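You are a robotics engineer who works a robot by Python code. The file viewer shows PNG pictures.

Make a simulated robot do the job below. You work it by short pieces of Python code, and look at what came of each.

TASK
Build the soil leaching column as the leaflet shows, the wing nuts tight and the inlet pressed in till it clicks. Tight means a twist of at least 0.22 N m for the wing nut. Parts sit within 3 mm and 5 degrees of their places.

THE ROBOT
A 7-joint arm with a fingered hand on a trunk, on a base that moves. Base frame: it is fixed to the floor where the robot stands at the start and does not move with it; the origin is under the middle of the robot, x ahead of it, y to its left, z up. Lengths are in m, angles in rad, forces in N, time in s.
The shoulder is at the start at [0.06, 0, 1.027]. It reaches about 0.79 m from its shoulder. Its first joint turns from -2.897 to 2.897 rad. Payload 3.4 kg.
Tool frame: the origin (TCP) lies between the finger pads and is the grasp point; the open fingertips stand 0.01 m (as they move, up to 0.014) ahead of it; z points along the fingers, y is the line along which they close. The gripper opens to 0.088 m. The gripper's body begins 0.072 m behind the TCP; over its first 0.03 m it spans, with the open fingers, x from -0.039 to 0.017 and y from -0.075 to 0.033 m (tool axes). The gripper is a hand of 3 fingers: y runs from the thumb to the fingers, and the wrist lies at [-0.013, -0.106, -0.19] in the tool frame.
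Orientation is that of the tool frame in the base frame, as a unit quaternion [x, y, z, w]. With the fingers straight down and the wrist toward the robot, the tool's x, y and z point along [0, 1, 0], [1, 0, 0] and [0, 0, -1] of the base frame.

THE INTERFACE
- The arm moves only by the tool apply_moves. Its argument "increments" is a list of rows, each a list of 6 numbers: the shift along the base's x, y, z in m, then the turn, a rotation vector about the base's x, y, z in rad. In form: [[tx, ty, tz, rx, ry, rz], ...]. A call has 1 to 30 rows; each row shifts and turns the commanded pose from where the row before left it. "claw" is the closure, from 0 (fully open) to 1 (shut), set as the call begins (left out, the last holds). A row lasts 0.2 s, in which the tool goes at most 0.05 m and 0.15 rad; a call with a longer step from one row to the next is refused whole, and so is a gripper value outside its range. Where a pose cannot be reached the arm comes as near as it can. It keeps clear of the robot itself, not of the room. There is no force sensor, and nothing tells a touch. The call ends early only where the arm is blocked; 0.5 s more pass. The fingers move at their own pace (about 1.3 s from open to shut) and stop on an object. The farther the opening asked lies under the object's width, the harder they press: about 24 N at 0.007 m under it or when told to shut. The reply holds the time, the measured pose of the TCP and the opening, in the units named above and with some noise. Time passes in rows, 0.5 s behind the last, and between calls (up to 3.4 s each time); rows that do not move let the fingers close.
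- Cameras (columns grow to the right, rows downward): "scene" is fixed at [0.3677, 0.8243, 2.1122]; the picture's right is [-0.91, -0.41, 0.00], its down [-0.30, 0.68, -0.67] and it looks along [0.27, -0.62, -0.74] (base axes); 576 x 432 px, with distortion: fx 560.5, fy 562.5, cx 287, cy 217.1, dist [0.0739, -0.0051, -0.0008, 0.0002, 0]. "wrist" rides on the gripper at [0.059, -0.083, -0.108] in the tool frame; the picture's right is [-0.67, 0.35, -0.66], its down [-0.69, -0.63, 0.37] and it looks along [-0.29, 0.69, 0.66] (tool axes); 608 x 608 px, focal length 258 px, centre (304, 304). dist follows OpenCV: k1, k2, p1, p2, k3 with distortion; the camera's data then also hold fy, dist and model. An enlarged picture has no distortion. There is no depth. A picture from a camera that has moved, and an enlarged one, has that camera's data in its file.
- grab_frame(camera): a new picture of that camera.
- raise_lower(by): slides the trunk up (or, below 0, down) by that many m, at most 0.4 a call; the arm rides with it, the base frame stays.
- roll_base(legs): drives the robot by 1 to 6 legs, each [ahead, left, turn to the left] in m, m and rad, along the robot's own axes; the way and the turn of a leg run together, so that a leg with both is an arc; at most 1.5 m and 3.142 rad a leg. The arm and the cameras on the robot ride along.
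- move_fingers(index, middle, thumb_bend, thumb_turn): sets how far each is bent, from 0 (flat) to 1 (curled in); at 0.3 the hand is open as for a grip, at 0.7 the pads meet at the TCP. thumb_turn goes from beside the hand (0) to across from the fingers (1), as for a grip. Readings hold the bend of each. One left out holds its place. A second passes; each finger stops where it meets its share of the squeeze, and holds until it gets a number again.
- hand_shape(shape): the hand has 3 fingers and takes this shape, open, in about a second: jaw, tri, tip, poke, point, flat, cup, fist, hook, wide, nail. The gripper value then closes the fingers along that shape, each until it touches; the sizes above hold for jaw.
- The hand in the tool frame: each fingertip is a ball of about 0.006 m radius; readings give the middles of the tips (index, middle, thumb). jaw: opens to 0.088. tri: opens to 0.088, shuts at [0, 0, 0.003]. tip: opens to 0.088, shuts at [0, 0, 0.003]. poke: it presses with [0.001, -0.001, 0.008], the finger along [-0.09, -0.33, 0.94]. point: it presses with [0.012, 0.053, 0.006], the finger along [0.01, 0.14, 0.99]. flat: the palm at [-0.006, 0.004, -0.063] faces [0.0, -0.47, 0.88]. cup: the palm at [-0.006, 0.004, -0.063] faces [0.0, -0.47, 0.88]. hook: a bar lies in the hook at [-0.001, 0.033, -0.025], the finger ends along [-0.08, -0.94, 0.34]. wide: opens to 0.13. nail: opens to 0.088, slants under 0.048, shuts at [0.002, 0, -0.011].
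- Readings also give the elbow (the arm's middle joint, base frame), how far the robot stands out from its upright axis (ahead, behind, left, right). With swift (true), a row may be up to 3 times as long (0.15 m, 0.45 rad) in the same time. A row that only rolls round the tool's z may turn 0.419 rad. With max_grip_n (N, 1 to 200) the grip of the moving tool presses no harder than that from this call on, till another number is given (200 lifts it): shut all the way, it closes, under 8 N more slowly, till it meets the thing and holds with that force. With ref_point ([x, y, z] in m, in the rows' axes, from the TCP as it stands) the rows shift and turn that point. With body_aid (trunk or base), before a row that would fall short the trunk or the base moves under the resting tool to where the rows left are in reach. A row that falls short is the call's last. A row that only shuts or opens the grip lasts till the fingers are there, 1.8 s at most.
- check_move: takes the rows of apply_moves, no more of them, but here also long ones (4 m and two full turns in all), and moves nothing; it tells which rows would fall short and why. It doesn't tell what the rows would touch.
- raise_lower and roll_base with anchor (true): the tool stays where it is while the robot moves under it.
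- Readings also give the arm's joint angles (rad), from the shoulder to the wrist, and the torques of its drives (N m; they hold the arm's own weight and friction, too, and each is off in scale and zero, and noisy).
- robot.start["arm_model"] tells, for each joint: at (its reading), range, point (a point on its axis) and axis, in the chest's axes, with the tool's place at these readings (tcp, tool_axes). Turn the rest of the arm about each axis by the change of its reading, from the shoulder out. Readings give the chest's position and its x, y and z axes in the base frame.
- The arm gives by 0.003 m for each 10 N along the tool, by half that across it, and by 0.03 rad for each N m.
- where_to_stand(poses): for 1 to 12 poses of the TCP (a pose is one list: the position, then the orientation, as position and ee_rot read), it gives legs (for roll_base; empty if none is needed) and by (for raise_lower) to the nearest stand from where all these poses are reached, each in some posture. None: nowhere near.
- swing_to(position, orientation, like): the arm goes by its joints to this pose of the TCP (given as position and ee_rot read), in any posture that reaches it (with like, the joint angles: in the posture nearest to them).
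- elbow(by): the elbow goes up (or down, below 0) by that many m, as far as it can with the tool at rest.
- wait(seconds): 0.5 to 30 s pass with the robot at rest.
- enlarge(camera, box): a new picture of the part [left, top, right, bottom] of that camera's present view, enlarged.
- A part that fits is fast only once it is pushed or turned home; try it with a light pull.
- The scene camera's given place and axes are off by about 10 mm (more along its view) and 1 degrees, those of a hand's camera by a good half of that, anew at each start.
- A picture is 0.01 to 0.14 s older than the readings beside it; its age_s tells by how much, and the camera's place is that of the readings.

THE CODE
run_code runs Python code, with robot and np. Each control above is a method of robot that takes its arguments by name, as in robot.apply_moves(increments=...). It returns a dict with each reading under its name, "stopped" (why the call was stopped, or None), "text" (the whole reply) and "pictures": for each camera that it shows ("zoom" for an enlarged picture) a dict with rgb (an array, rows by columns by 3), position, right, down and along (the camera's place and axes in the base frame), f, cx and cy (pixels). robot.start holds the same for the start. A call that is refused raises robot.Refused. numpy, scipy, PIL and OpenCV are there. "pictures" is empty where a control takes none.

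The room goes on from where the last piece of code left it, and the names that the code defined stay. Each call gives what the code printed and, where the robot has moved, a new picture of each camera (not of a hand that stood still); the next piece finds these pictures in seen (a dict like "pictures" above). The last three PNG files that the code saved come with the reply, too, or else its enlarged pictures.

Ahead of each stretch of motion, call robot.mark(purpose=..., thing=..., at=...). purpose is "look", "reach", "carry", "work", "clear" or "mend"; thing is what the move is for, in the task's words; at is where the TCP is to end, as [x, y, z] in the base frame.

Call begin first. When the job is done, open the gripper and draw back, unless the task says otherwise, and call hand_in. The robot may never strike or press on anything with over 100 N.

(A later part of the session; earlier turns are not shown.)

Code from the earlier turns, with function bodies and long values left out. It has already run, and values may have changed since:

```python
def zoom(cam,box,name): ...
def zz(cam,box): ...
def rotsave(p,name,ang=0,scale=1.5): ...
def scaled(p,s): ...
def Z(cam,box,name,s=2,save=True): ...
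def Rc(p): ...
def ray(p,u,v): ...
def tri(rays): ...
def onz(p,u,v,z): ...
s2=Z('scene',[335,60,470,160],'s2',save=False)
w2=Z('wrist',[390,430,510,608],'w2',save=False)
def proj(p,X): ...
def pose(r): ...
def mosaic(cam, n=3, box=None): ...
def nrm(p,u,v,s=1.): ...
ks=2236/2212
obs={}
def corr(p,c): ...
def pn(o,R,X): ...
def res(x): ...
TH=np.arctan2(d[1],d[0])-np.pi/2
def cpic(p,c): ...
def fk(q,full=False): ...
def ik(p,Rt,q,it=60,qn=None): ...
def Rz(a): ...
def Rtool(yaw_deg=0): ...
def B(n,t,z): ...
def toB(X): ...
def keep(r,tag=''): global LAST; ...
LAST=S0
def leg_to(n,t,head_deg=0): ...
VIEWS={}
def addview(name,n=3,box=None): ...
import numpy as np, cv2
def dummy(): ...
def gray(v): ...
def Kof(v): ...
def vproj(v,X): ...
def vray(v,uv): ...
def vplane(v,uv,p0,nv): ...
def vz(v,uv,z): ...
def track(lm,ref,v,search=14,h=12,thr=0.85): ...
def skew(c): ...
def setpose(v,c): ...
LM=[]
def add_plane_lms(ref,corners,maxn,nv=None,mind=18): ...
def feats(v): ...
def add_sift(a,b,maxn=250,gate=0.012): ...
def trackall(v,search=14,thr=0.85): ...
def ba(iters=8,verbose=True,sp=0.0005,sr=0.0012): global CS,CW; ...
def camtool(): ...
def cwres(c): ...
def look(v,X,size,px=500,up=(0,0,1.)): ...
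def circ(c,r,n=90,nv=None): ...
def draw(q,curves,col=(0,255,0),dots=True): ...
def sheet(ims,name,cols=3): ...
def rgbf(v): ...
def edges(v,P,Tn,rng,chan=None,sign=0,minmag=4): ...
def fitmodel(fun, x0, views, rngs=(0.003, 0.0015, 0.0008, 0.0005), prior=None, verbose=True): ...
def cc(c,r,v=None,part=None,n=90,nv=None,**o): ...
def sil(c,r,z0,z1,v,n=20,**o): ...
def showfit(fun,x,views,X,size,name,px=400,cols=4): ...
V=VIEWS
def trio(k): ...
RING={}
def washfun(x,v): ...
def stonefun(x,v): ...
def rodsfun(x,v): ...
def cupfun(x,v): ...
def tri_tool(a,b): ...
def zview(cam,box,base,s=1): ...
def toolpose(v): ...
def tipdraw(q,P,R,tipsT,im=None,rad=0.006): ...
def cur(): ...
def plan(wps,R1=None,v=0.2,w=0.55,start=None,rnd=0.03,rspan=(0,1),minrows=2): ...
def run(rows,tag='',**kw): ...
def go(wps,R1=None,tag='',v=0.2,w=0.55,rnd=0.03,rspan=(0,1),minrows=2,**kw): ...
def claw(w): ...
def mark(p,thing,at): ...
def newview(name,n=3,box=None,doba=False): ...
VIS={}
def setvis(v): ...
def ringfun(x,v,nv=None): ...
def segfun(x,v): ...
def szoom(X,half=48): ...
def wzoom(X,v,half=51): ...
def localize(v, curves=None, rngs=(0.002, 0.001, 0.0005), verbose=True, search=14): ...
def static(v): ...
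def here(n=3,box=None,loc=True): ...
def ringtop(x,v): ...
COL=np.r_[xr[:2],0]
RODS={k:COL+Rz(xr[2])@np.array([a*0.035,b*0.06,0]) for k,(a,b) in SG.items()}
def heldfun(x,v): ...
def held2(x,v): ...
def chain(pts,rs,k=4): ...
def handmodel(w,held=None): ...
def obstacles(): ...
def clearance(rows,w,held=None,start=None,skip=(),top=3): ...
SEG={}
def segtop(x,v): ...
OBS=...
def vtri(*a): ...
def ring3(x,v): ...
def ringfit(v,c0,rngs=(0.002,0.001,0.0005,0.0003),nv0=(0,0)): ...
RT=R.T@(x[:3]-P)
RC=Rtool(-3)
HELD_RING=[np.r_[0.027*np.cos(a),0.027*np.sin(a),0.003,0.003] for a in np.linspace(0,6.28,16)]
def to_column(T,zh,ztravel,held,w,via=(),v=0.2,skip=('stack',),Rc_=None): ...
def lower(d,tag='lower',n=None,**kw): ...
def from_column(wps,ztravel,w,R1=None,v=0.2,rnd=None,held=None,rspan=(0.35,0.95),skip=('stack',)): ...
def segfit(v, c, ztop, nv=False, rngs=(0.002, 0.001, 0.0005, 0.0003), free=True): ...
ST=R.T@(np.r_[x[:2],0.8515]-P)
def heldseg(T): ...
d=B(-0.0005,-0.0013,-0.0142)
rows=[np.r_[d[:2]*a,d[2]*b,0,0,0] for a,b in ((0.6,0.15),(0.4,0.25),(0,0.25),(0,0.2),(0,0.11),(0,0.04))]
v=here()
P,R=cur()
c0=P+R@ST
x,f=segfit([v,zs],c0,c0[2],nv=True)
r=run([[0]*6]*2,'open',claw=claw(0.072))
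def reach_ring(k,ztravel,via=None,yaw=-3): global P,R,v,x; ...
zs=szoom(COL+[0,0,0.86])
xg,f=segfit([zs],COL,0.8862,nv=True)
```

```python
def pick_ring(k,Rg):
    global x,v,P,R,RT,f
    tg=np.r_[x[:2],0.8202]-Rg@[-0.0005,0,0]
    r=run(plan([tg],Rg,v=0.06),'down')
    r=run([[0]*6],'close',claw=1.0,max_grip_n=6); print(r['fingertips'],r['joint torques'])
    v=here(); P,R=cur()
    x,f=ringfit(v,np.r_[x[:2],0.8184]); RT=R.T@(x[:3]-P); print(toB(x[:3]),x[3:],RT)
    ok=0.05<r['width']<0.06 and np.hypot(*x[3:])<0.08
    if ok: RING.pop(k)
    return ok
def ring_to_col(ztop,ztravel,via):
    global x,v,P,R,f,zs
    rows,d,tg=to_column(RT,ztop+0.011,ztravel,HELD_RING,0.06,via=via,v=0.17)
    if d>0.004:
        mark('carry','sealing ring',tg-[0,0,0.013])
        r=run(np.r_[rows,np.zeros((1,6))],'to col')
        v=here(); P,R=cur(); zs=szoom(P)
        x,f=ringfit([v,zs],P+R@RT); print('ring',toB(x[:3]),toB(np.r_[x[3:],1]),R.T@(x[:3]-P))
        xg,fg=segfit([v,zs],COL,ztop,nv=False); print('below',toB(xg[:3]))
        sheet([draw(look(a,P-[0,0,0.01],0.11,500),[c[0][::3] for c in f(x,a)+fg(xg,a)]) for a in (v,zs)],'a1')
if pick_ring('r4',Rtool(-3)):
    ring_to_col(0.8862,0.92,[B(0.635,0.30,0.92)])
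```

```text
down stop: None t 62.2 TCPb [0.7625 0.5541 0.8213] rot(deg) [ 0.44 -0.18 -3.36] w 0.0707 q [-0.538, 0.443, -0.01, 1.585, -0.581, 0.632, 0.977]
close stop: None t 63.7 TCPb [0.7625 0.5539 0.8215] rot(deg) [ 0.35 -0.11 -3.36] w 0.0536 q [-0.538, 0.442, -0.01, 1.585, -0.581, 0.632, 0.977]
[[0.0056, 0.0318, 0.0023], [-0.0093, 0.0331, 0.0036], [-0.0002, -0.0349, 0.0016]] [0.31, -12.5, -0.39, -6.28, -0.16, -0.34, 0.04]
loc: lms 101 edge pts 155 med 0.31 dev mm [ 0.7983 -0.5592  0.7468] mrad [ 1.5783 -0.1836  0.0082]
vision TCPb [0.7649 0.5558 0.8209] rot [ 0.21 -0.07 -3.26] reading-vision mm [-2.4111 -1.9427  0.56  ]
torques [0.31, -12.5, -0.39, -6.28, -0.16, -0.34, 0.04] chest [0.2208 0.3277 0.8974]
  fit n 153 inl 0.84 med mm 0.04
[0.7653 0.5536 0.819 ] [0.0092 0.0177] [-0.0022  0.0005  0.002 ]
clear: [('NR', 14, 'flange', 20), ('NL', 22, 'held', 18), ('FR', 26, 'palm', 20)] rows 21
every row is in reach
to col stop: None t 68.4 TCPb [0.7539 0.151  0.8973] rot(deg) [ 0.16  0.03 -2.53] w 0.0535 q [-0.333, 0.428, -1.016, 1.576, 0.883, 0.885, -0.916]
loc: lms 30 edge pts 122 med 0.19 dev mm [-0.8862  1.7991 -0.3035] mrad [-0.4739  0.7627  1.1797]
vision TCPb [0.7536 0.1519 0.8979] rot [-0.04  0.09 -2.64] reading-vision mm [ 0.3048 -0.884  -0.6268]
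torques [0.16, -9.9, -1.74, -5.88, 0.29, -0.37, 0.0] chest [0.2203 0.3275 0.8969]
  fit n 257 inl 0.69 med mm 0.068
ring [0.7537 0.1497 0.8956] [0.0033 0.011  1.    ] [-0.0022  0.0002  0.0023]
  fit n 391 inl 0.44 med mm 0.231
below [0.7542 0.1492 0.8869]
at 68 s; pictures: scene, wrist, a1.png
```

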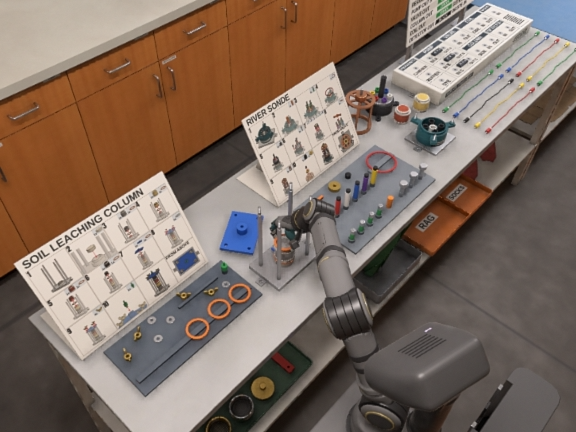

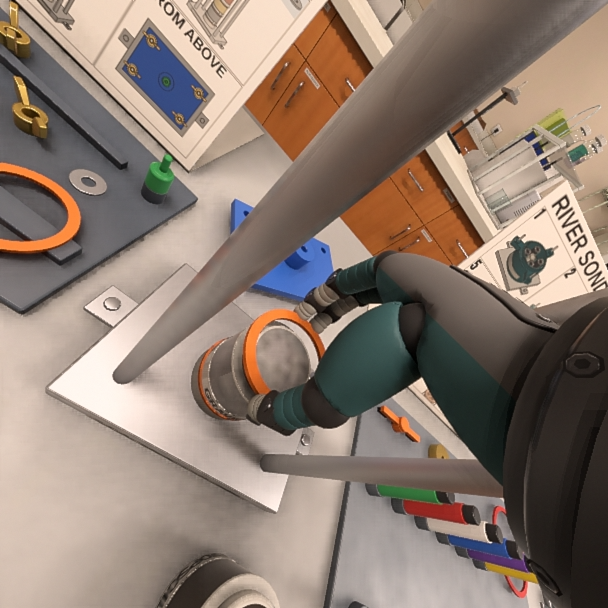

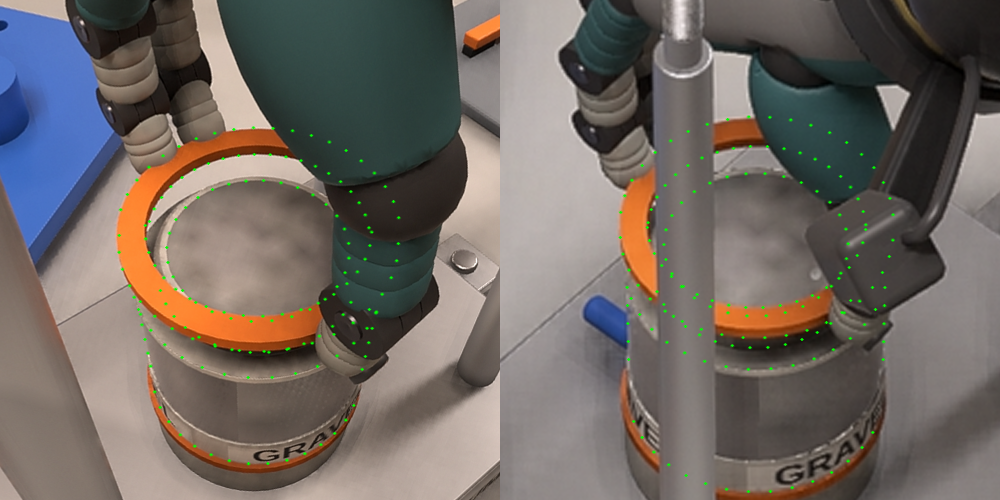

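```python
def put_ring(dn,dt,ztop):
    global x,v,P,R,f,zs
    d=B(dn,dt,ztop-0.008+0.003+0.0012-x[2])
    r=run([np.r_[d[:2]*a,d[2]*b,0,0,0] for a,b in ((0.6,0.17),(0.4,0.28),(0,0.27),(0,0.2),(0,0.08))],'lower'); print(r['joint torques'])
    v=here(); P,R=cur(); zs=szoom(P)
    x,f=ringfit([v,zs],P+R@RT); print('ring',toB(x[:3]),toB(np.r_[x[3:],1]),R.T@(x[:3]-P))
    ok=x[2]+0.024*np.hypot(*x[3:])-0.003<ztop-0.0035
    if ok:
        mark('clear','sealing ring',P)
        r=run([[0]*6]*2,'open',claw=claw(0.076))
        v=here(); P,R=cur(); zs=szoom(P)
        x,f=ringfit([v,zs],np.r_[x[:2],ztop-0.005]); print('ring',toB(x[:3]),toB(np.r_[x[3:],1]))
    sheet([look(a,P-[0,0,0.01],0.1,450)['rgb'] for a in (v,zs)],'a1')
    return ok
put_ring(0.0007,-0.0003,0.8865)
```

```text
lower stop: None t 69.6 TCPb [0.7544 0.1498 0.8851] rot(deg) [ 0.09 -0.07 -2.63] w 0.054 q [-0.316, 0.44, -0.991, 1.6, 0.911, 0.855, -0.948]
[0.02, -10.17, -1.75, -5.85, 0.3, -0.36, -0.01]
loc: lms 27 edge pts 112 med 0.21 dev mm [-0.1998  1.5265  0.2483] mrad [-0.3069  0.1608 -1.0473]
vision TCPb [0.7548 0.1508 0.8845] rot [-0.05  0.06 -2.68] reading-vision mm [-0.3602 -0.945   0.5809]
torques [0.02, -10.17, -1.75, -5.85, 0.3, -0.36, -0.01] chest [0.2203 0.3275 0.8969]
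  fit n 210 inl 0.66 med mm 0.086
ring [0.7546 0.1481 0.8822] [0.0149 0.0037 1.    ] [-0.0027 -0.      0.0024]
open stop: None t 71.0 TCPb [0.7545 0.1499 0.8852] rot(deg) [ 0.09 -0.07 -2.63] w 0.0772 q [-0.316, 0.44, -0.991, 1.6, 0.911, 0.855, -0.948]
loc: lms 27 edge pts 110 med 0.22 dev mm [-0.2574  1.5501  0.2652] mrad [-0.1787  0.1458 -1.089 ]
vision TCPb [0.7548 0.1509 0.8845] rot [-0.03  0.04 -2.69] reading-vision mm [-0.3282 -0.9746  0.6563]
torques [0.26, -9.57, -1.82, -6.18, 0.25, -0.28, 0.05] chest [0.2203 0.3275 0.8969]
  fit n 226 inl 0.75 med mm 0.07
ring [0.7548 0.1482 0.8813] [ 0.0015 -0.0047  1.    ]
at 71 s; pictures: scene, wrist, a1.png
```

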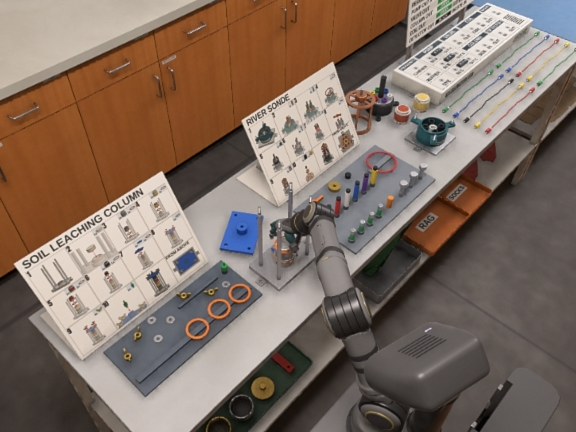

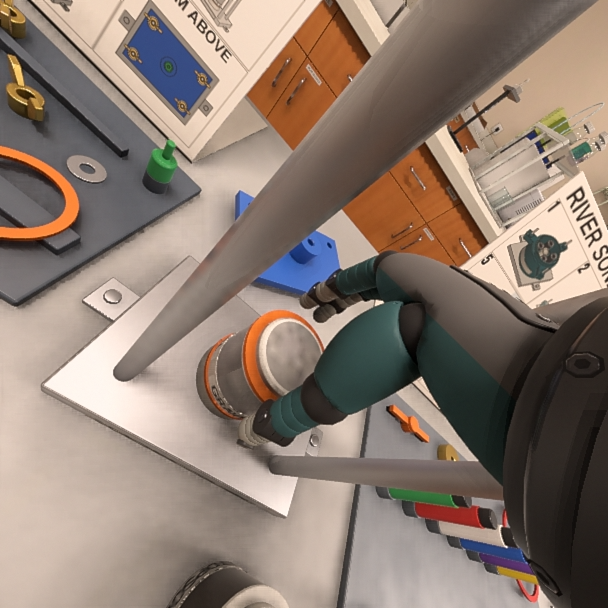

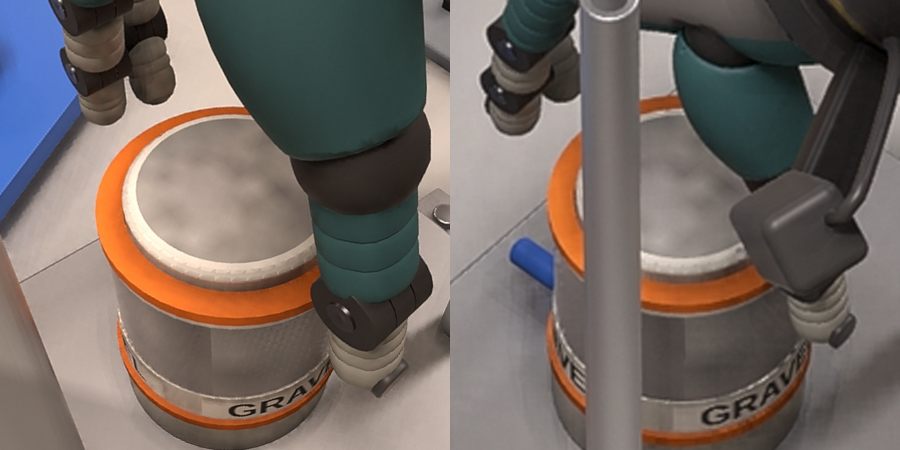

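```python
print('elbow',toB(LAST['elbow']))
vv=[V['S'],V['w0'],V['w1']]
for k,c in (('sand',B(0.8775,-0.743,0)),('clay',B(0.889,-0.633,0))):
    X=vz(V['S'],np.array(obs[k][0])*V['S']['f']+[V['S']['cx']-.5,V['S']['cy']-.5],0.8515)[0]
    xk,fk_=segfit(vv,X,0.8515,free=False); SEG[k]=np.r_[xk[:2],0.7997]; print(k,toB(X),toB(SEG[k]))
s2['o'],s2['R']=V['S']['o'],V['S']['R']; w2['o'],w2['R']=V['w0']['o'],V['w0']['R']
for nm,a,b in [('stud far',(691,464),(619,794)),('stud front',(854,649),(513,1018)),('white tube',(836,579),(545,992)),('post',(421,136),(833,472)),('cage',(230,252),(716,237)),('box top corner',(908,296),(793,1100)),('box top far',(498,95),(803,593)),('purple',(423,340),(626,477)),('white',(467,305),(659,532))]:
    X,e=vtri((s2,a),(w2,b)); print(nm,toB(X),e)
X=vz(s2,(1010,486),0.895)[0]; print('stud right',toB(X))
for nm,uv in (('yellow sensor',(1445,643)),('thumbscrew',(1629,634)),('green sensor',(1266,793))):
    print(nm,toB(vz(V['S'],np.array(uv)*ks,0.89 if 'sensor' in nm else 0.86)[0]))
dummy()
```

```text
elbow [0.4103 0.3398 1.1257]
  fit n 756 inl 0.21 med mm 0.837
sand [ 0.8745 -0.7379  0.8515] [ 0.874  -0.7371  0.7997]
  fit n 764 inl 0.22 med mm 0.565
clay [ 0.8868 -0.6299  0.8515] [ 0.8853 -0.6275  0.7997]
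stud far [ 0.8197 -0.6031  0.8787] 0.43
stud front [ 0.7062 -0.5467  0.8804] 0.16
white tube [ 0.7481 -0.6088  0.8554] 0.13
post [ 0.9876 -0.6301  0.9441] 0.05
cage [ 0.9853 -0.4933  0.9574] 0.05
box top corner [ 0.8282 -0.7879  0.8609] 0.37
box top far [ 1.0491 -0.7971  0.8557] 0.31
purple [ 0.9596 -0.6125  0.864 ] 0.15
white [ 0.9625 -0.6494  0.8612] 0.14
stud right [ 0.7086 -0.6604  0.895 ]
yellow sensor [ 0.7535 -0.2737  0.89  ]
thumbscrew [ 0.6634 -0.4186  0.86  ]
green sensor [ 0.7531 -0.0437  0.89  ]
at 71 s; pictures: dummy.png
```

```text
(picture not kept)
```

```python
OBS.update(sonde=(B(0.748,-0.609,0)[:2],0.062,0.862),stud1=(B(0.82,-0.603,0)[:2],0.012,0.881),stud2=(B(0.706,-0.547,0)[:2],0.012,0.881),stud3=(B(0.718,-0.672,0)[:2],0.014,0.881),
 head=(B(0.9876,-0.630,0)[:2],0.053,0.865),post=(B(0.9876,-0.630,0)[:2],0.011,0.945),cage=(B(0.9853,-0.4933,0)[:2],0.056,0.958),clay=(SEG['clay'][:2],0.029,0.852),sand=(SEG['sand'][:2],0.029,0.852))
for i,n in enumerate(np.arange(0.85,1.05,0.025)): OBS['box%d'%i]=(B(n,-0.82,0)[:2],0.031,0.861)
mark('clear','sealing ring',B(0.63,0.15,0.94))
r=keep(robot.raise_lower(by=0.045),'raise')
p=toB(cur()[0])
rows=plan([B(0.625,p[1],0.95)],Rtool(-3),v=0.2); clearance(rows,0.076)
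r=run(rows,'back')
mark('reach','sand segment',SEG['sand']+[0,0,0.036])
lg=leg_to(0.235,-0.56); print(lg)
r=keep(robot.roll_base(legs=[lg]),'roll B'); print(toB(np.r_[r['robot x, y, heading'][:2],0]),np.degrees(r['robot x, y, heading'][2]-TH),toB(r['elbow']))
v=newview('w9'); print(trackall(v,25)); localize(v,search=25); setvis(v); dummy()
```

```text
raise stop: None t 72.3 TCPb [0.7545 0.1505 0.9287] rot(deg) [ 0.09 -0.07 -2.63] w 0.0772 q [-0.314, 0.442, -0.991, 1.595, 0.909, 0.859, -0.944]
clear: [('NR', 13, 'flange', 0), ('FR', 26, 'palm', 0), ('NL', 32, 'cam', 0)] rows 6
back stop: None t 74.0 TCPb [0.6235 0.1497 0.9514] rot(deg) [-0.04 -0.25 -3.2 ] w 0.0772 q [-0.457, -0.305, -0.965, 2.037, 0.075, 0.703, -0.552]
[0.014585592839269588, -0.8865643329250662, 0.004018658272445685]
roll B stop: None t 78.7 TCPb [ 0.6312 -0.7342  0.952 ] rot(deg) [-0.04 -0.25 -3.52] w 0.0772 q [-0.461, -0.302, -0.969, 2.033, 0.079, 0.703, -0.553]
[ 0.2293 -0.5571  0.    ] -0.2875479378295547 [ 0.2497 -0.6074  1.196 ]
w9 cam in tool [ 0.0589 -0.0833 -0.1069] [ 0.1107 -0.1414  0.0737]
3
loc: lms 3 edge pts 0 med 0.43 dev mm [-0.3138 -0.5548 -0.8665] mrad [ 0.9391 -1.7692  2.198 ]
vision TCPb [ 0.6308 -0.7344  0.9503] rot [-0.07 -0.22 -3.62] reading-vision mm [0.4404 0.156  1.6732]
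at 79 s; pictures: scene, wrist, dummy.png
```

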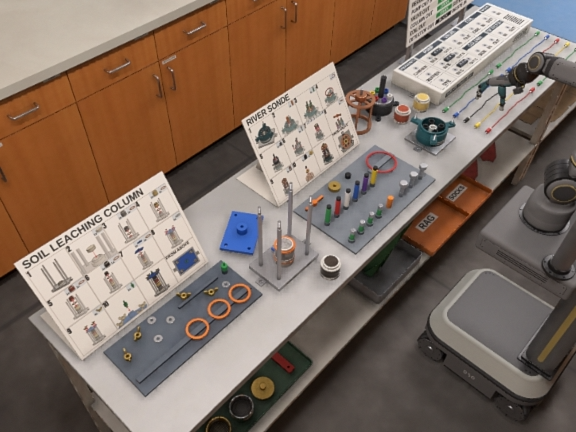

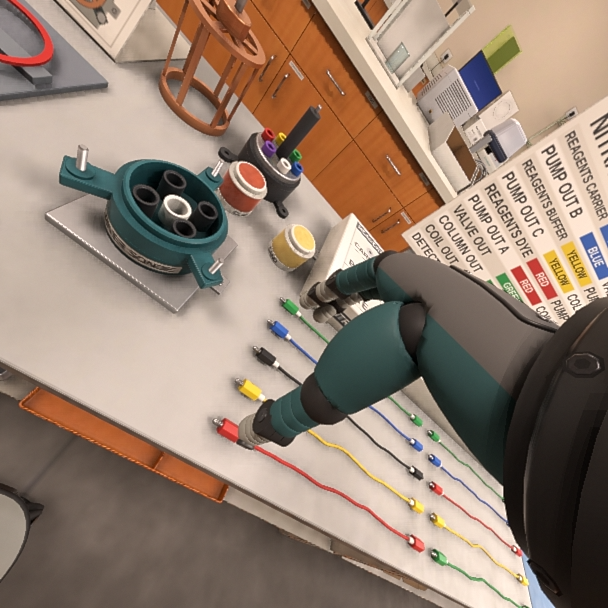

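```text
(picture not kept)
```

```python
W9=VIEWS.pop('w9')
for lm in LM: lm['obs'].pop('w9',None)
def px(v,u,w): return (np.array([u,w])-304)*v['f']/257.9+[v['cx'],v['cy']]
ims=[]
for k,uv in (('sand',(302,240)),('clay',(251,177))):
    X=vz(W9,px(W9,*uv),0.8515)[0]
    xk,fk_=segfit(W9,X,0.8515,free=False,rngs=(0.003,0.002,0.001,0.0005)); SEG[k]=np.r_[xk[:2],0.7997]; OBS[k]=(xk[:2],0.029,0.852); print(k,toB(X),toB(SEG[k]))
    ims.append(draw(look(W9,SEG[k]+[0,0,0.03],0.16,500),[c[0][::2] for c in fk_(xk,W9)]))
sheet(ims,'a1')
g=toB(SEG['sand']); tg=B(g[0],g[1]+0.001,0.874)
rows=plan([B(g[0]-0.01,g[1]+0.001,0.925),tg],Rtool(-3),v=0.2,rnd=0.06); d=clearance(rows,0.077,top=4); print(robot.check_move(increments=rows.tolist())['text'])
if d>0.005 and np.linalg.norm(g[:2]-[0.8745,-0.738])<0.008:
    r=run(np.r_[rows,np.zeros((1,6))],'to sand')
    v=here(loc=False); P,R=cur()
    x,f=segfit(v,SEG['sand'],0.8515,free=False); print(toB(x[:3]),g)
    q=look(v,SEG['sand']+[0,0,0.03],0.16,500); sheet(ims+[draw(q,[c[0][::2] for c in f(x,v)])],'a1')
```

```text
fit n 258 inl 0.43 med mm 0.21
sand [ 0.8643 -0.735   0.8515] [ 0.8721 -0.7358  0.7997]
  fit n 258 inl 0.29 med mm 0.281
clay [ 0.8808 -0.6295  0.8515] [ 0.8846 -0.629   0.7997]
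clear: [('sand', 17, 'thumb', 8), ('box3', 37, 'middle', 8), ('box2', 39, 'middle', 8), ('box4', 43, 'middle', 8)] rows 9
every row is in reach
fingertips at the last pose, as now bent (base frame): [[0.646, -0.979, 0.871], [0.641, -0.992, 0.871], [0.561, -0.952, 0.873]]
to sand stop: None t 81.7 TCPb [ 0.874  -0.7354  0.8745] rot(deg) [ 0.16  0.03 -2.95] w 0.0772 q [-0.073, 0.908, -0.855, 1.054, 1.094, 0.923, -0.791]
vision TCPb [ 0.8745 -0.7346  0.8744] rot [-0.17  0.02 -2.97] reading-vision mm [-0.5752 -0.8557  0.1407]
torques [-0.18, -14.56, -2.49, -4.94, 0.29, -0.28, 0.0] chest [ 0.2302 -0.5536  0.9397]
  fit n 249 inl 0.55 med mm 0.132
[ 0.8751 -0.7363  0.8515] [ 0.8721 -0.7358  0.7997]
at 82 s; pictures: scene, wrist, a1.png
```

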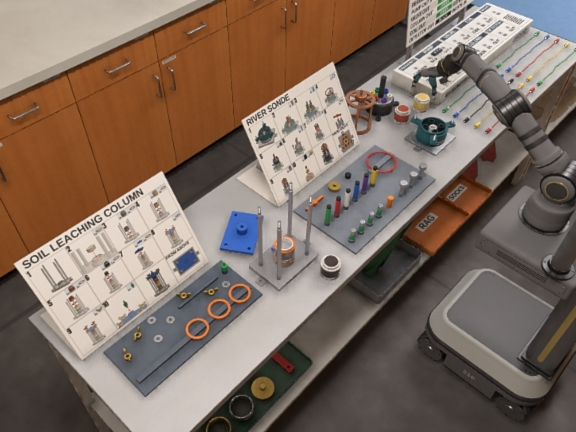

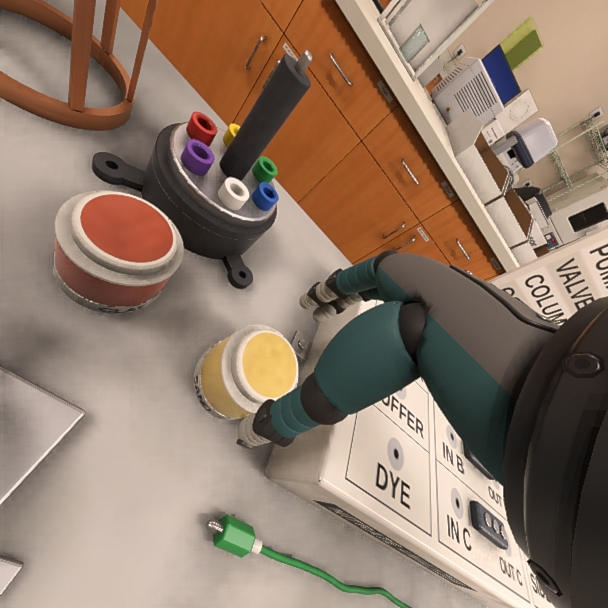

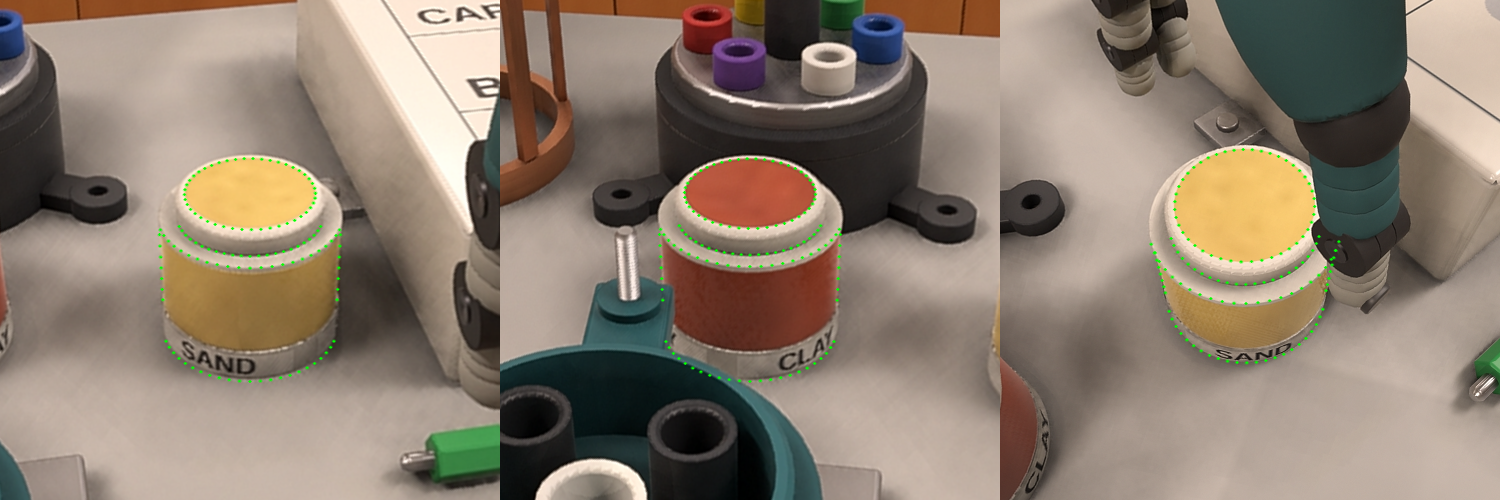

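```python
VS1=v
xk,fk_=segfit(v,SEG['clay'],0.8515,free=False,rngs=(0.003,0.002,0.001,0.0005)); SEG['clay']=np.r_[xk[:2],0.7997]; OBS['clay']=(xk[:2],0.029,0.852); print('clay',toB(SEG['clay']))
for nm,uv,z in (('ear L',(107,165),0.806),('ear R',(240,273),0.806),('post foot',(233,168),0.852),('head near rim',(172,205),0.845)):
    print(nm,toB(vz(v,px(v,*uv),z)[0]))
def pick_seg(k,Rg):
    global x,v,P,R,ST,f
    tg=np.r_[x[:2],0.836]-Rg@[-0.0008,0,0]
    r=run(plan([tg],Rg,v=0.08),'down')
    r=run([[0]*6],'close',claw=1.0,max_grip_n=14); print(r['fingertips'],r['joint torques'])
    v=here(loc=k=='topsoil'); P,R=cur()
    x,f=segfit(v,x,0.8515,nv=True,free=False); ST=R.T@(np.r_[x[:2],0.8515]-P); print(toB(x[:3]),x[3:],ST)
    q=look(v,P,0.1,400); sheet([draw(q,[c[0][::2] for c in f(x,v)])],'a1')
    OBS.pop(k)
pick_seg('sand',Rtool(-3))
```

```text
fit n 258 inl 0.73 med mm 0.108
clay [ 0.8872 -0.6291  0.7997]
ear L [ 0.9466 -0.5707  0.806 ]
ear R [ 0.9544 -0.6913  0.806 ]
post foot [ 0.9926 -0.6308  0.852 ]
head near rim [ 0.9247 -0.6279  0.845 ]
down stop: None t 83.3 TCPb [ 0.873  -0.7362  0.8366] rot(deg) [-0.07 -0.09 -3.04] w 0.0772 q [-0.068, 0.934, -0.803, 1.119, 1.131, 0.838, -0.862]
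close stop: None t 85.1 TCPb [ 0.873  -0.736   0.8362] rot(deg) [-0.07 -0.09 -3.04] w 0.0523 q [-0.068, 0.934, -0.803, 1.121, 1.131, 0.836, -0.862]
[[0.005, 0.0313, 0.0033], [-0.0093, 0.0309, 0.0019], [0.0, -0.0333, 0.004]] [0.17, -15.65, -2.4, -5.51, 0.29, -0.38, 0.06]
vision TCPb [ 0.8736 -0.7335  0.8366] rot [-0.07 -0.06 -2.94] reading-vision mm [-0.613  -2.5083 -0.3636]
torques [0.17, -15.65, -2.4, -5.51, 0.29, -0.38, 0.06] chest [ 0.2302 -0.5536  0.9397]
  fit n 184 inl 0.64 med mm 0.095
[ 0.8741 -0.7344  0.8515] [-0.0072  0.0097] [-0.001   0.0005 -0.0149]
at 85 s; pictures: scene, wrist, a1.png
```

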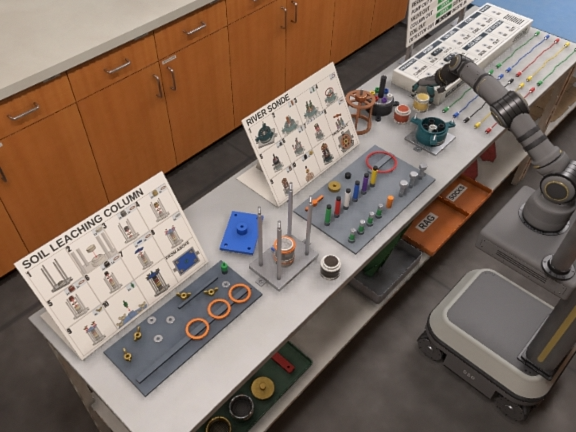

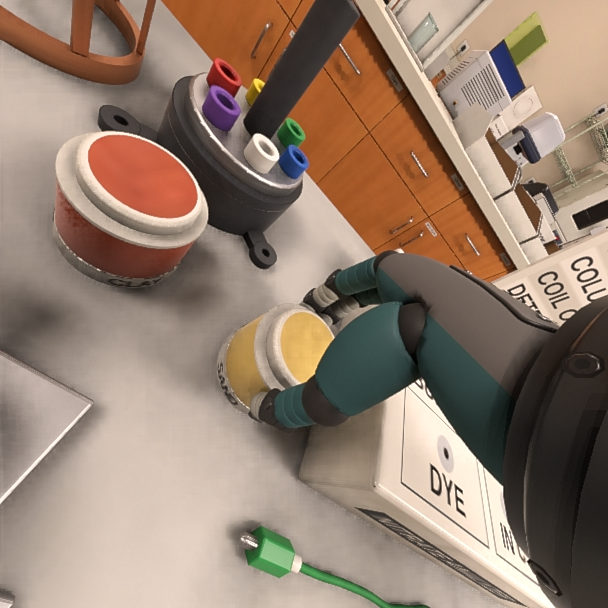

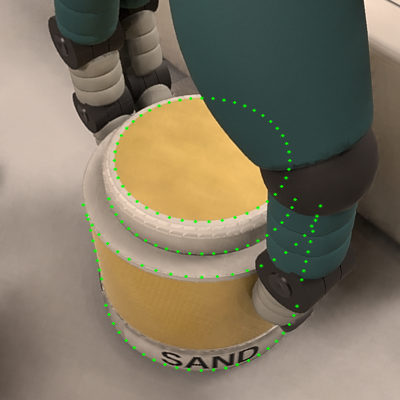

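```python
p=toB(P)
mark('carry','sand segment',COL+[0,0,0.918])
rows=plan([B(p[0]-0.005,p[1],0.95),B(0.70,-0.62,0.96),B(0.625,-0.48,0.955)],Rtool(-3),v=0.22,rnd=[0.06,0.08]); d=clearance(rows,0.058,heldseg(ST),top=4); print(robot.check_move(increments=rows.tolist())['text'])
if d>0.004:
    r=run(rows,'lift')
    rb=toB(np.r_[r['robot x, y, heading'][:2],0]); p=toB(r['position'])
    lg=leg_to(0.23,rb[1]+0.15-p[1]); print(lg)
    r=keep(robot.roll_base(legs=[lg]),'roll C'); print(toB(np.r_[r['robot x, y, heading'][:2],0]),np.degrees(r['robot x, y, heading'][2]-TH),toB(r['elbow']))
    v=here(); P,R=cur()
    c0=P+R@ST; x,f=segfit([v],c0,c0[2],nv=True,free=False); print(toB(x[:3]),toB(np.r_[x[3:],1]),R.T@(x[:3]-P),'rigid',toB(c0))
dummy()
```

```text
clear: [('box1', 26, 'held', 0), ('box0', 28, 'held', 1), ('box2', 29, 'held', 0), ('box3', 33, 'middle', 0)] rows 13
every row is in reach
fingertips at the last pose, as now bent (base frame): [[0.476, -0.658, 0.951], [0.471, -0.671, 0.952], [0.415, -0.64, 0.952]]
lift stop: None t 89.2 TCPb [ 0.626  -0.483   0.9558] rot(deg) [ 0.27  0.37 -3.36] w 0.0495 q [-0.714, -0.428, -0.34, 2.229, -0.546, 0.78, 0.696]
[-0.0008025798229847914, 0.6329832311679118, 0.005018658272445686]
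roll C stop: None t 92.8 TCPb [0.6296 0.1485 0.9578] rot(deg) [ 0.2   0.28 -3.2 ] w 0.0495 q [-0.714, -0.428, -0.342, 2.229, -0.548, 0.778, 0.696]
[0.2354 0.0754 0.    ] -0.344843717342637 [0.2423 0.0152 1.1899]
loc: lms 60 edge pts 232 med 0.24 dev mm [-0.1608 -0.4793  0.2691] mrad [-0.8387 -0.1792  0.6738]
vision TCPb [0.6297 0.1477 0.9564] rot [ 0.07  0.31 -3.2 ] reading-vision mm [-0.1268  0.8524  1.4372]
torques [0.0, -2.98, 0.55, -7.67, -0.18, -0.56, 0.08] chest [0.2337 0.0765 0.9407]
  fit n 181 inl 0.51 med mm 0.146
[0.6301 0.1457 0.9713] [-0.0049 -0.0094  1.    ] [-0.002   0.0004 -0.0149] rigid [0.6303 0.1466 0.9713]
at 93 s; pictures: scene, wrist, dummy.png
```

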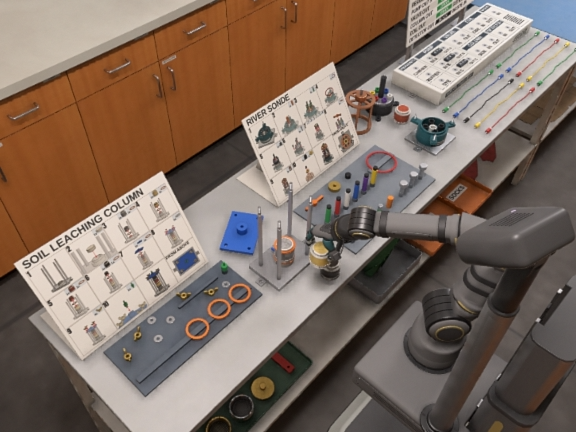

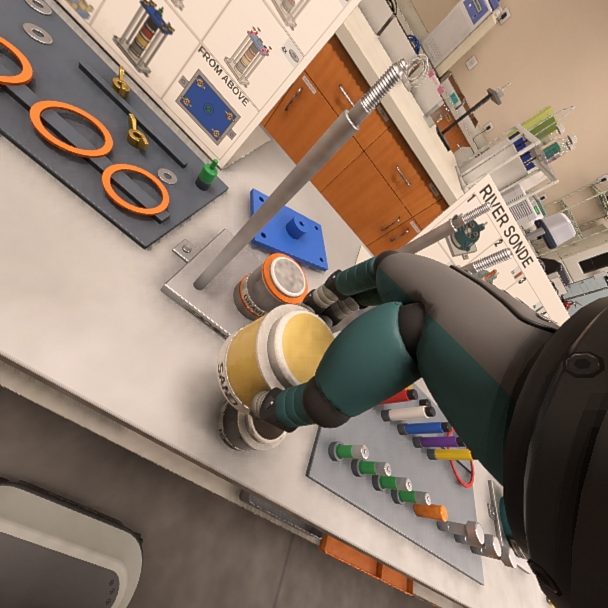

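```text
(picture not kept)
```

```python
VC1=v
def topfit(vs_,c,ztop):
    # soil disc and ring of the stack's top, at a known height
    def f(x,v): return [cc(np.r_[x[:2],ztop],0.0203,v)]
    x=fitmodel(f,c[:2],vs_,rngs=(0.0015,0.0008,0.0004)); return np.r_[x,ztop]
zs=szoom(COL+[0,0,0.89])
TOP=topfit([v,zs],COL,0.8862); print('top',toB(TOP))
ST=R.T@(x[:3]-P)
zr=wzoom(RODS['NL']+[0,0,1.045],v)
def seg_in(ztop,zin=None,pre=()):
    global x,v,P,R,f,zs
    P,R=cur(); tg=np.r_[TOP[:2],ztop+0.005+0.0518]-RC@ST; g=toB(tg)
    rows=plan(list(pre)+[B(g[0],g[1],zin or g[2]+0.017),tg],RC,v=0.11,rnd=[0.04]*len(pre)+[0.014]); d=clearance(rows,0.058,heldseg(ST),skip=('stack',)); print(robot.check_move(increments=rows.tolist())['text'].split('\n')[0])
    if d>0.004:
        r=run(np.r_[rows,np.zeros((1,6))],'in')
        seg_look()
def seg_look():
    global x,v,P,R,f,zs
    v=here(); P,R=cur(); zs=szoom(P-[0,0,0.02]); c0=P+R@ST
    x,f=segfit([v,zs],c0,c0[2],nv=True); bot=x[:3]-0.052*np.r_[x[3:],1]
    print('seg top',toB(x[:3]),'tilt',toB(np.r_[x[3:],1]),'bottom',toB(bot),'rigid',toB(c0),'target',toB(TOP))
    sheet([draw(look(a,P-[0,0,0.02],0.12,450),[c[0][::3] for c in f(x,a)]) for a in (v,zs)],'a1')
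sheet([look(zr,RODS['NL']+[0,0,1.045],0.05,500)['rgb']],'a2')
seg_in(0.8862)
```

```text
fit n 166 inl 0.72 med mm 0.079
top [0.7548 0.1486 0.8862]
clear: [('NR', 13, 'flange', 7), ('FR', 25, 'palm', 7), ('NL', 27, 'held', 5)] rows 9
every row is in reach
in stop: None t 94.9 TCPb [0.7556 0.1505 0.9285] rot(deg) [ 0.09 -0.07 -3.2 ] w 0.0489 q [-0.705, 0.106, -0.538, 1.843, -0.155, 0.581, 0.339]
loc: lms 35 edge pts 127 med 0.22 dev mm [ 0.2845 -0.1678  1.1733] mrad [ 1.5219 -0.2284 -1.254 ]
vision TCPb [0.7545 0.1509 0.9278] rot [-0.06 -0.07 -3.12] reading-vision mm [ 1.0479 -0.3496  0.6526]
torques [0.1, -9.47, -0.53, -7.15, -0.11, -0.68, 0.1] chest [0.2339 0.0767 0.9407]
  fit n 342 inl 0.47 med mm 0.187
seg top [0.7543 0.1485 0.9433] tilt [-0.0003 -0.0098  1.    ] bottom [0.7543 0.149  0.8913] rigid [0.7547 0.1489 0.9428] target [0.7548 0.1486 0.8862]
at 95 s; pictures: scene, wrist, a2.png, a1.png
```

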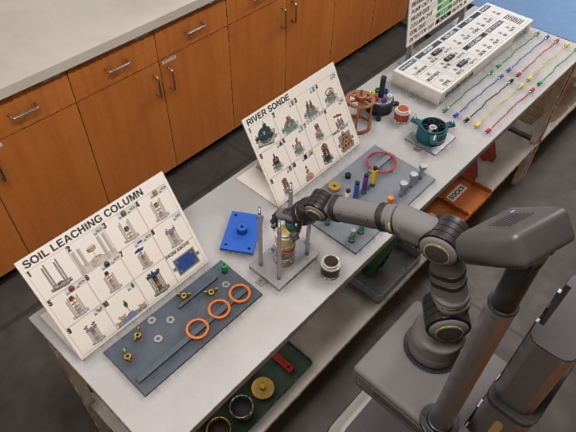

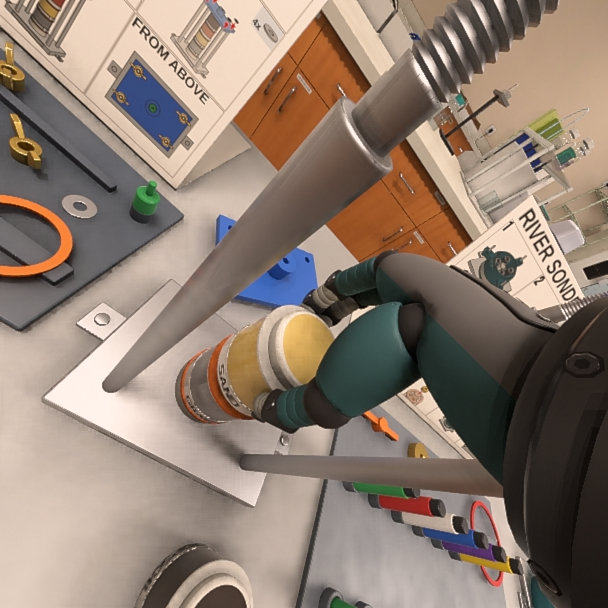

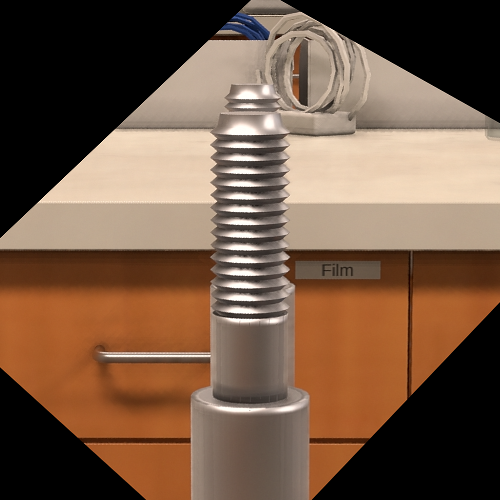

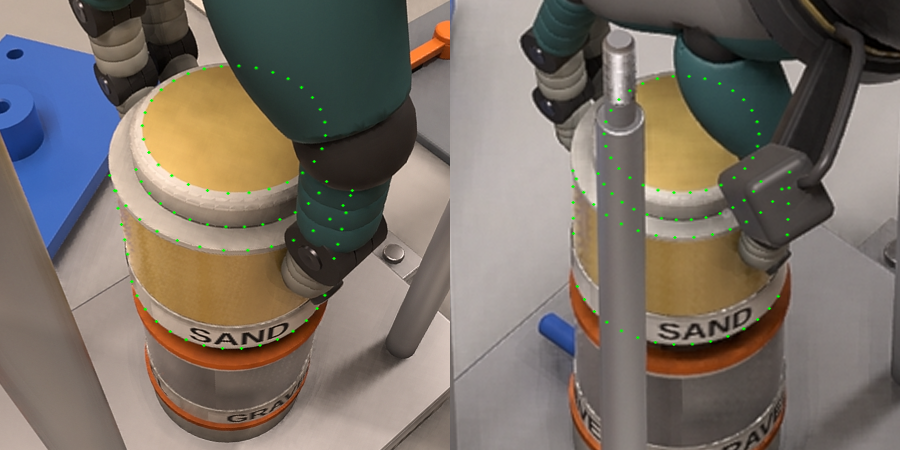

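```python
def seg_put(dn,dt,zfinal):
    d=B(dn,dt,zfinal-0.0004-x[2])
    r=run([np.r_[d[:2]*a,d[2]*b,0,0,0] for a,b in ((0.6,0.17),(0.4,0.28),(0,0.27),(0,0.2),(0,0.08))],'lower'); print(r['joint torques'])
    seg_look()
    ok=x[2]<zfinal+0.0013 and np.hypot(*x[3:])<0.03
    if ok:
        mark('clear','segment',P)
        r=run([[0]*6]*2,'open',claw=claw(0.072)); VIS.update(t=LAST['time_s'])
        OBS['stack']=(COL[:2],0.029,zfinal+0.001)
    return ok
seg_put(0.0003,-0.0002,0.9335)
```

```text
lower stop: None t 96.3 TCPb [0.7552 0.1512 0.919 ] rot(deg) [ 0.12 -0.23 -3.2 ] w 0.0495 q [-0.702, 0.119, -0.536, 1.862, -0.154, 0.55, 0.34]
[1.05, -8.91, -0.74, -6.48, -0.05, -0.54, 0.0]
loc: lms 32 edge pts 125 med 0.2 dev mm [ 0.8158 -1.0052  0.1242] mrad [-0.6352  0.5921  0.9568]
vision TCPb [0.755  0.1511 0.9187] rot [-0.05 -0.12 -3.12] reading-vision mm [0.2159 0.1696 0.3367]
torques [1.05, -8.91, -0.74, -6.48, -0.05, -0.54, 0.0] chest [0.2339 0.0767 0.9408]
  fit n 343 inl 0.47 med mm 0.165
seg top [0.7547 0.1498 0.9341] tilt [-0.0048  0.0032  1.    ] bottom [0.755  0.1496 0.8821] rigid [0.7552 0.1491 0.9336] target [0.7548 0.1486 0.8862]
open stop: None t 97.7 TCPb [0.7555 0.151  0.9187] rot(deg) [ 0.12 -0.23 -3.2 ] w 0.0738 q [-0.7, 0.12, -0.536, 1.861, -0.15, 0.55, 0.339]
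at 98 s; pictures: scene, wrist, a1.png
```

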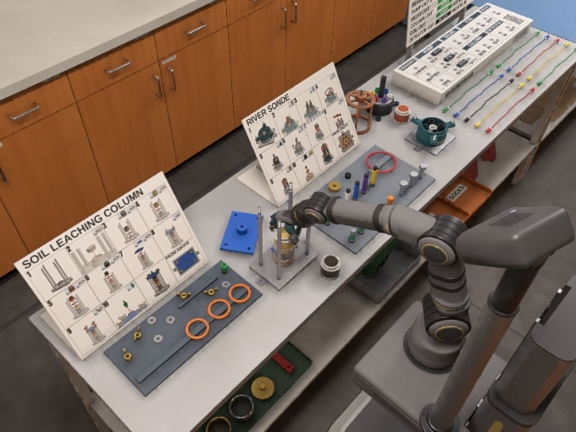

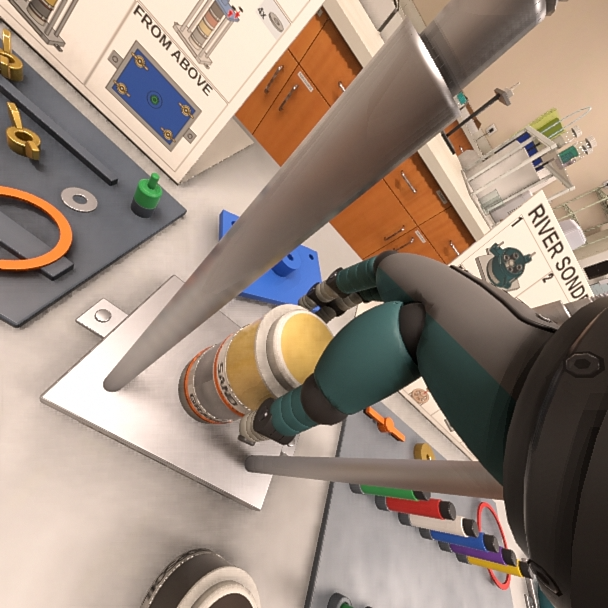

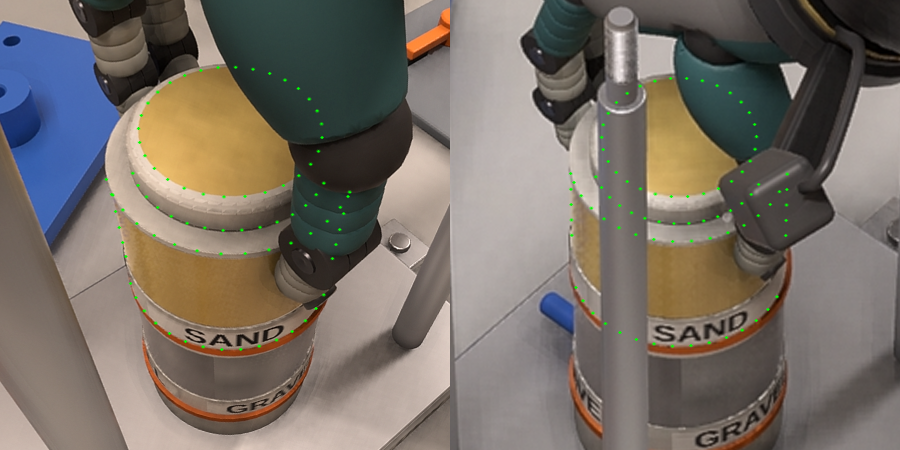

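```python
reach_ring('r1',0.962,via=[B(0.636,0.30,0.945),B(0.7638,0.3201,0.89)])
zs=szoom(COL+[0,0,0.9]); TOP=topfit([zs],COL,0.9333); print('top',toB(TOP))
sheet([look(zs,COL+[0,0,0.89],0.16,400)['rgb']],'a1')
```

```text
clear: [('NR', 13, 'flange', 0), ('NL', 25, 'middle', 6), ('FR', 26, 'palm', 0)] rows 14
every row is in reach
to r1 stop: None t 101.1 TCPb [0.7648 0.3187 0.8406] rot(deg) [ 0.16  0.03 -2.69] w 0.0729 q [-0.723, 0.471, -0.176, 1.634, -0.541, 0.565, 1.019]
loc: lms 47 edge pts 172 med 0.25 dev mm [ 0.2904 -0.2324  0.0735] mrad [-2.092  -1.4187 -1.4525]
vision TCPb [0.7642 0.3193 0.8398] rot [-0.03 -0.   -2.75] reading-vision mm [ 0.5698 -0.6153  0.7794]
torques [0.2, -13.0, -0.78, -5.83, -0.15, -0.37, 0.05] chest [0.234  0.0769 0.9405]
  fit n 78 inl 0.95 med mm 0.018
[0.7637 0.3196 0.    ] [0.7638 0.3196 0.8184]
  fit n 79 inl 0.76 med mm 0.037
top [0.7552 0.149  0.9333]
at 101 s; pictures: scene, wrist, a1.png
```

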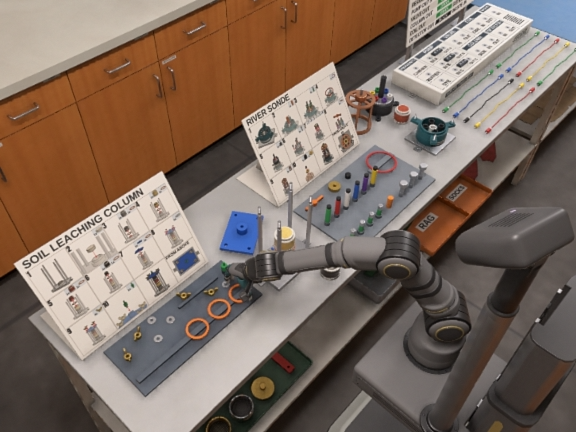

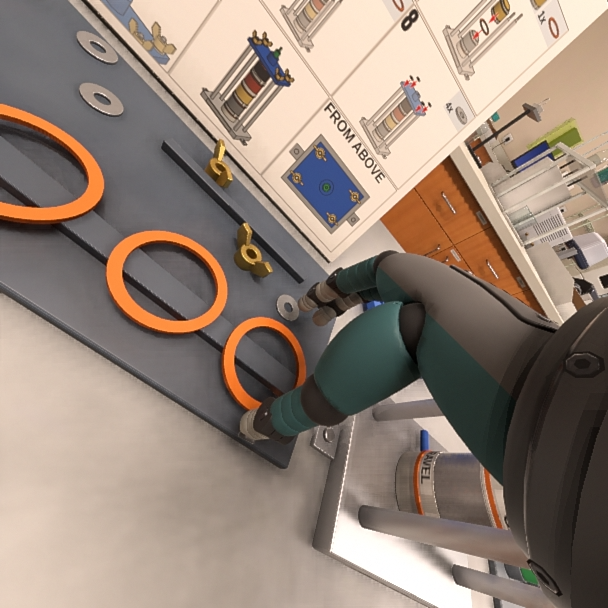

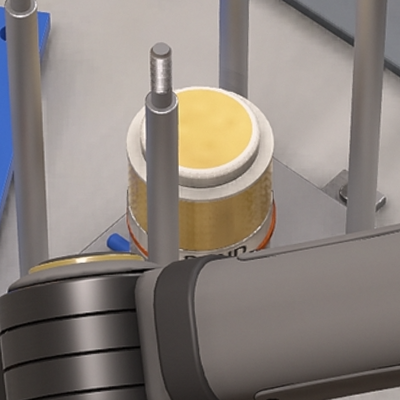

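```python
VR1=v
def pick_ring(k,Rg,w=None,z=0.8203):
    global x,v,P,R,RT,f
    tg=np.r_[x[:2],z]-Rg@[-0.0005,0,0]
    r=run(plan([tg],Rg,v=0.06),'down',**({} if w is None else dict(claw=claw(w))))
    r=run([[0]*6],'close',claw=1.0,max_grip_n=6); print(r['fingertips'],r['joint torques'])
    v=here(); P,R=cur()
    x,f=ringfit(v,np.r_[x[:2],0.8184]); RT=R.T@(x[:3]-P); print(toB(x[:3]),x[3:],RT)
    ok=0.05<r['width']<0.06 and np.hypot(*x[3:])<0.08
    if ok: RING.pop(k)
    return ok
def ring_to_col(ztop,ztravel,via,zlift=0.885):
    global x,v,P,R,f,zs
    P,R=cur(); p=toB(P); tg=np.r_[TOP[:2],0]-RC@RT; tg[2]=ztop+0.011; g=toB(tg)
    rows=plan([B(p[0]-0.003,p[1],zlift)]+list(via)+[B(0.632,g[1],ztravel),B(g[0],g[1],ztop+0.027),tg],RC,v=0.17,rnd=[0.035]+[0.08]*len(via)+[0.04,0.014])
    d=clearance(rows,0.06,HELD_RING,skip=('stack',)); print(robot.check_move(increments=rows[:30].tolist())['text'].split('\n')[0])
    if d>0.004:
        mark('carry','sealing ring',tg-[0,0,0.013])
        r=run(np.r_[rows,np.zeros((1,6))],'to col')
        v=here(); P,R=cur(); zs=szoom(P)
        x,f=ringfit([v,zs],P+R@RT); print('ring',toB(x[:3]),toB(np.r_[x[3:],1]),R.T@(x[:3]-P))
        tp=topfit([v,zs],TOP,ztop); print('below',toB(tp),'before',toB(TOP))
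        sheet([draw(look(a,P-[0,0,0.01],0.11,450),[c[0][::3] for c in f(x,a)]+[circ(tp,0.0203,40)]) for a in (v,zs)],'a1')
if pick_ring('r1',Rtool(-3),0.068,0.8205):
    ring_to_col(0.9333,0.962,[B(0.636,0.30,0.94)])
```

```text
down stop: None t 102.5 TCPb [0.7632 0.3208 0.8201] rot(deg) [ 0.09 -0.07 -3.36] w 0.0662 q [-0.749, 0.511, -0.201, 1.649, -0.567, 0.525, 1.077]
close stop: None t 103.8 TCPb [0.7632 0.3209 0.8201] rot(deg) [ 0.09 -0.07 -3.36] w 0.0542 q [-0.749, 0.511, -0.201, 1.649, -0.567, 0.525, 1.077]
[[0.0052, 0.032, 0.0035], [-0.009, 0.032, 0.0026], [0.0001, -0.0357, 0.0031]] [0.41, -12.54, -0.82, -6.07, -0.14, -0.32, 0.05]
loc: lms 39 edge pts 133 med 0.25 dev mm [ 0.3713 -0.4981  0.3825] mrad [ 0.6979 -0.9167 -0.0088]
vision TCPb [0.7636 0.3206 0.8196] rot [-0.07  0.   -3.27] reading-vision mm [-0.4443  0.2755  0.528 ]
torques [0.41, -12.54, -0.82, -6.07, -0.14, -0.32, 0.05] chest [0.234  0.0769 0.9405]
  fit n 151 inl 0.87 med mm 0.051
[0.7633 0.3181 0.8187] [ 0.0019 -0.0063] [-0.0026 -0.0002  0.0009]
clear: [('NR', 14, 'flange', 15), ('NL', 22, 'held', 12), ('FR', 26, 'palm', 15)] rows 16
every row is in reach
to col stop: None t 107.7 TCPb [0.7563 0.1507 0.9438] rot(deg) [ 0.41 -0.02 -2.69] w 0.0542 q [-0.764, 0.099, -0.604, 1.799, -0.119, 0.628, 0.295]
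loc: lms 52 edge pts 110 med 0.28 dev mm [ 0.4438 -0.503  -0.2621] mrad [-1.3394 -0.383   1.4627]
vision TCPb [0.7558 0.1512 0.944 ] rot [ 0.22 -0.01 -2.68] reading-vision mm [ 0.5209 -0.5629 -0.2348]
torques [0.59, -7.38, -0.52, -6.31, 0.0, -0.55, 0.03] chest [0.2339 0.0767 0.9406]
  fit n 267 inl 0.67 med mm 0.092
ring [0.7551 0.1485 0.9434] [0.0012 0.0249 1.    ] [-0.0027 -0.0006  0.0006]
  fit n 151 inl 0.25 med mm 0.414
below [0.7576 0.148  0.9333] before [0.7552 0.149  0.9333]
at 108 s; pictures: scene, wrist, a1.png
```

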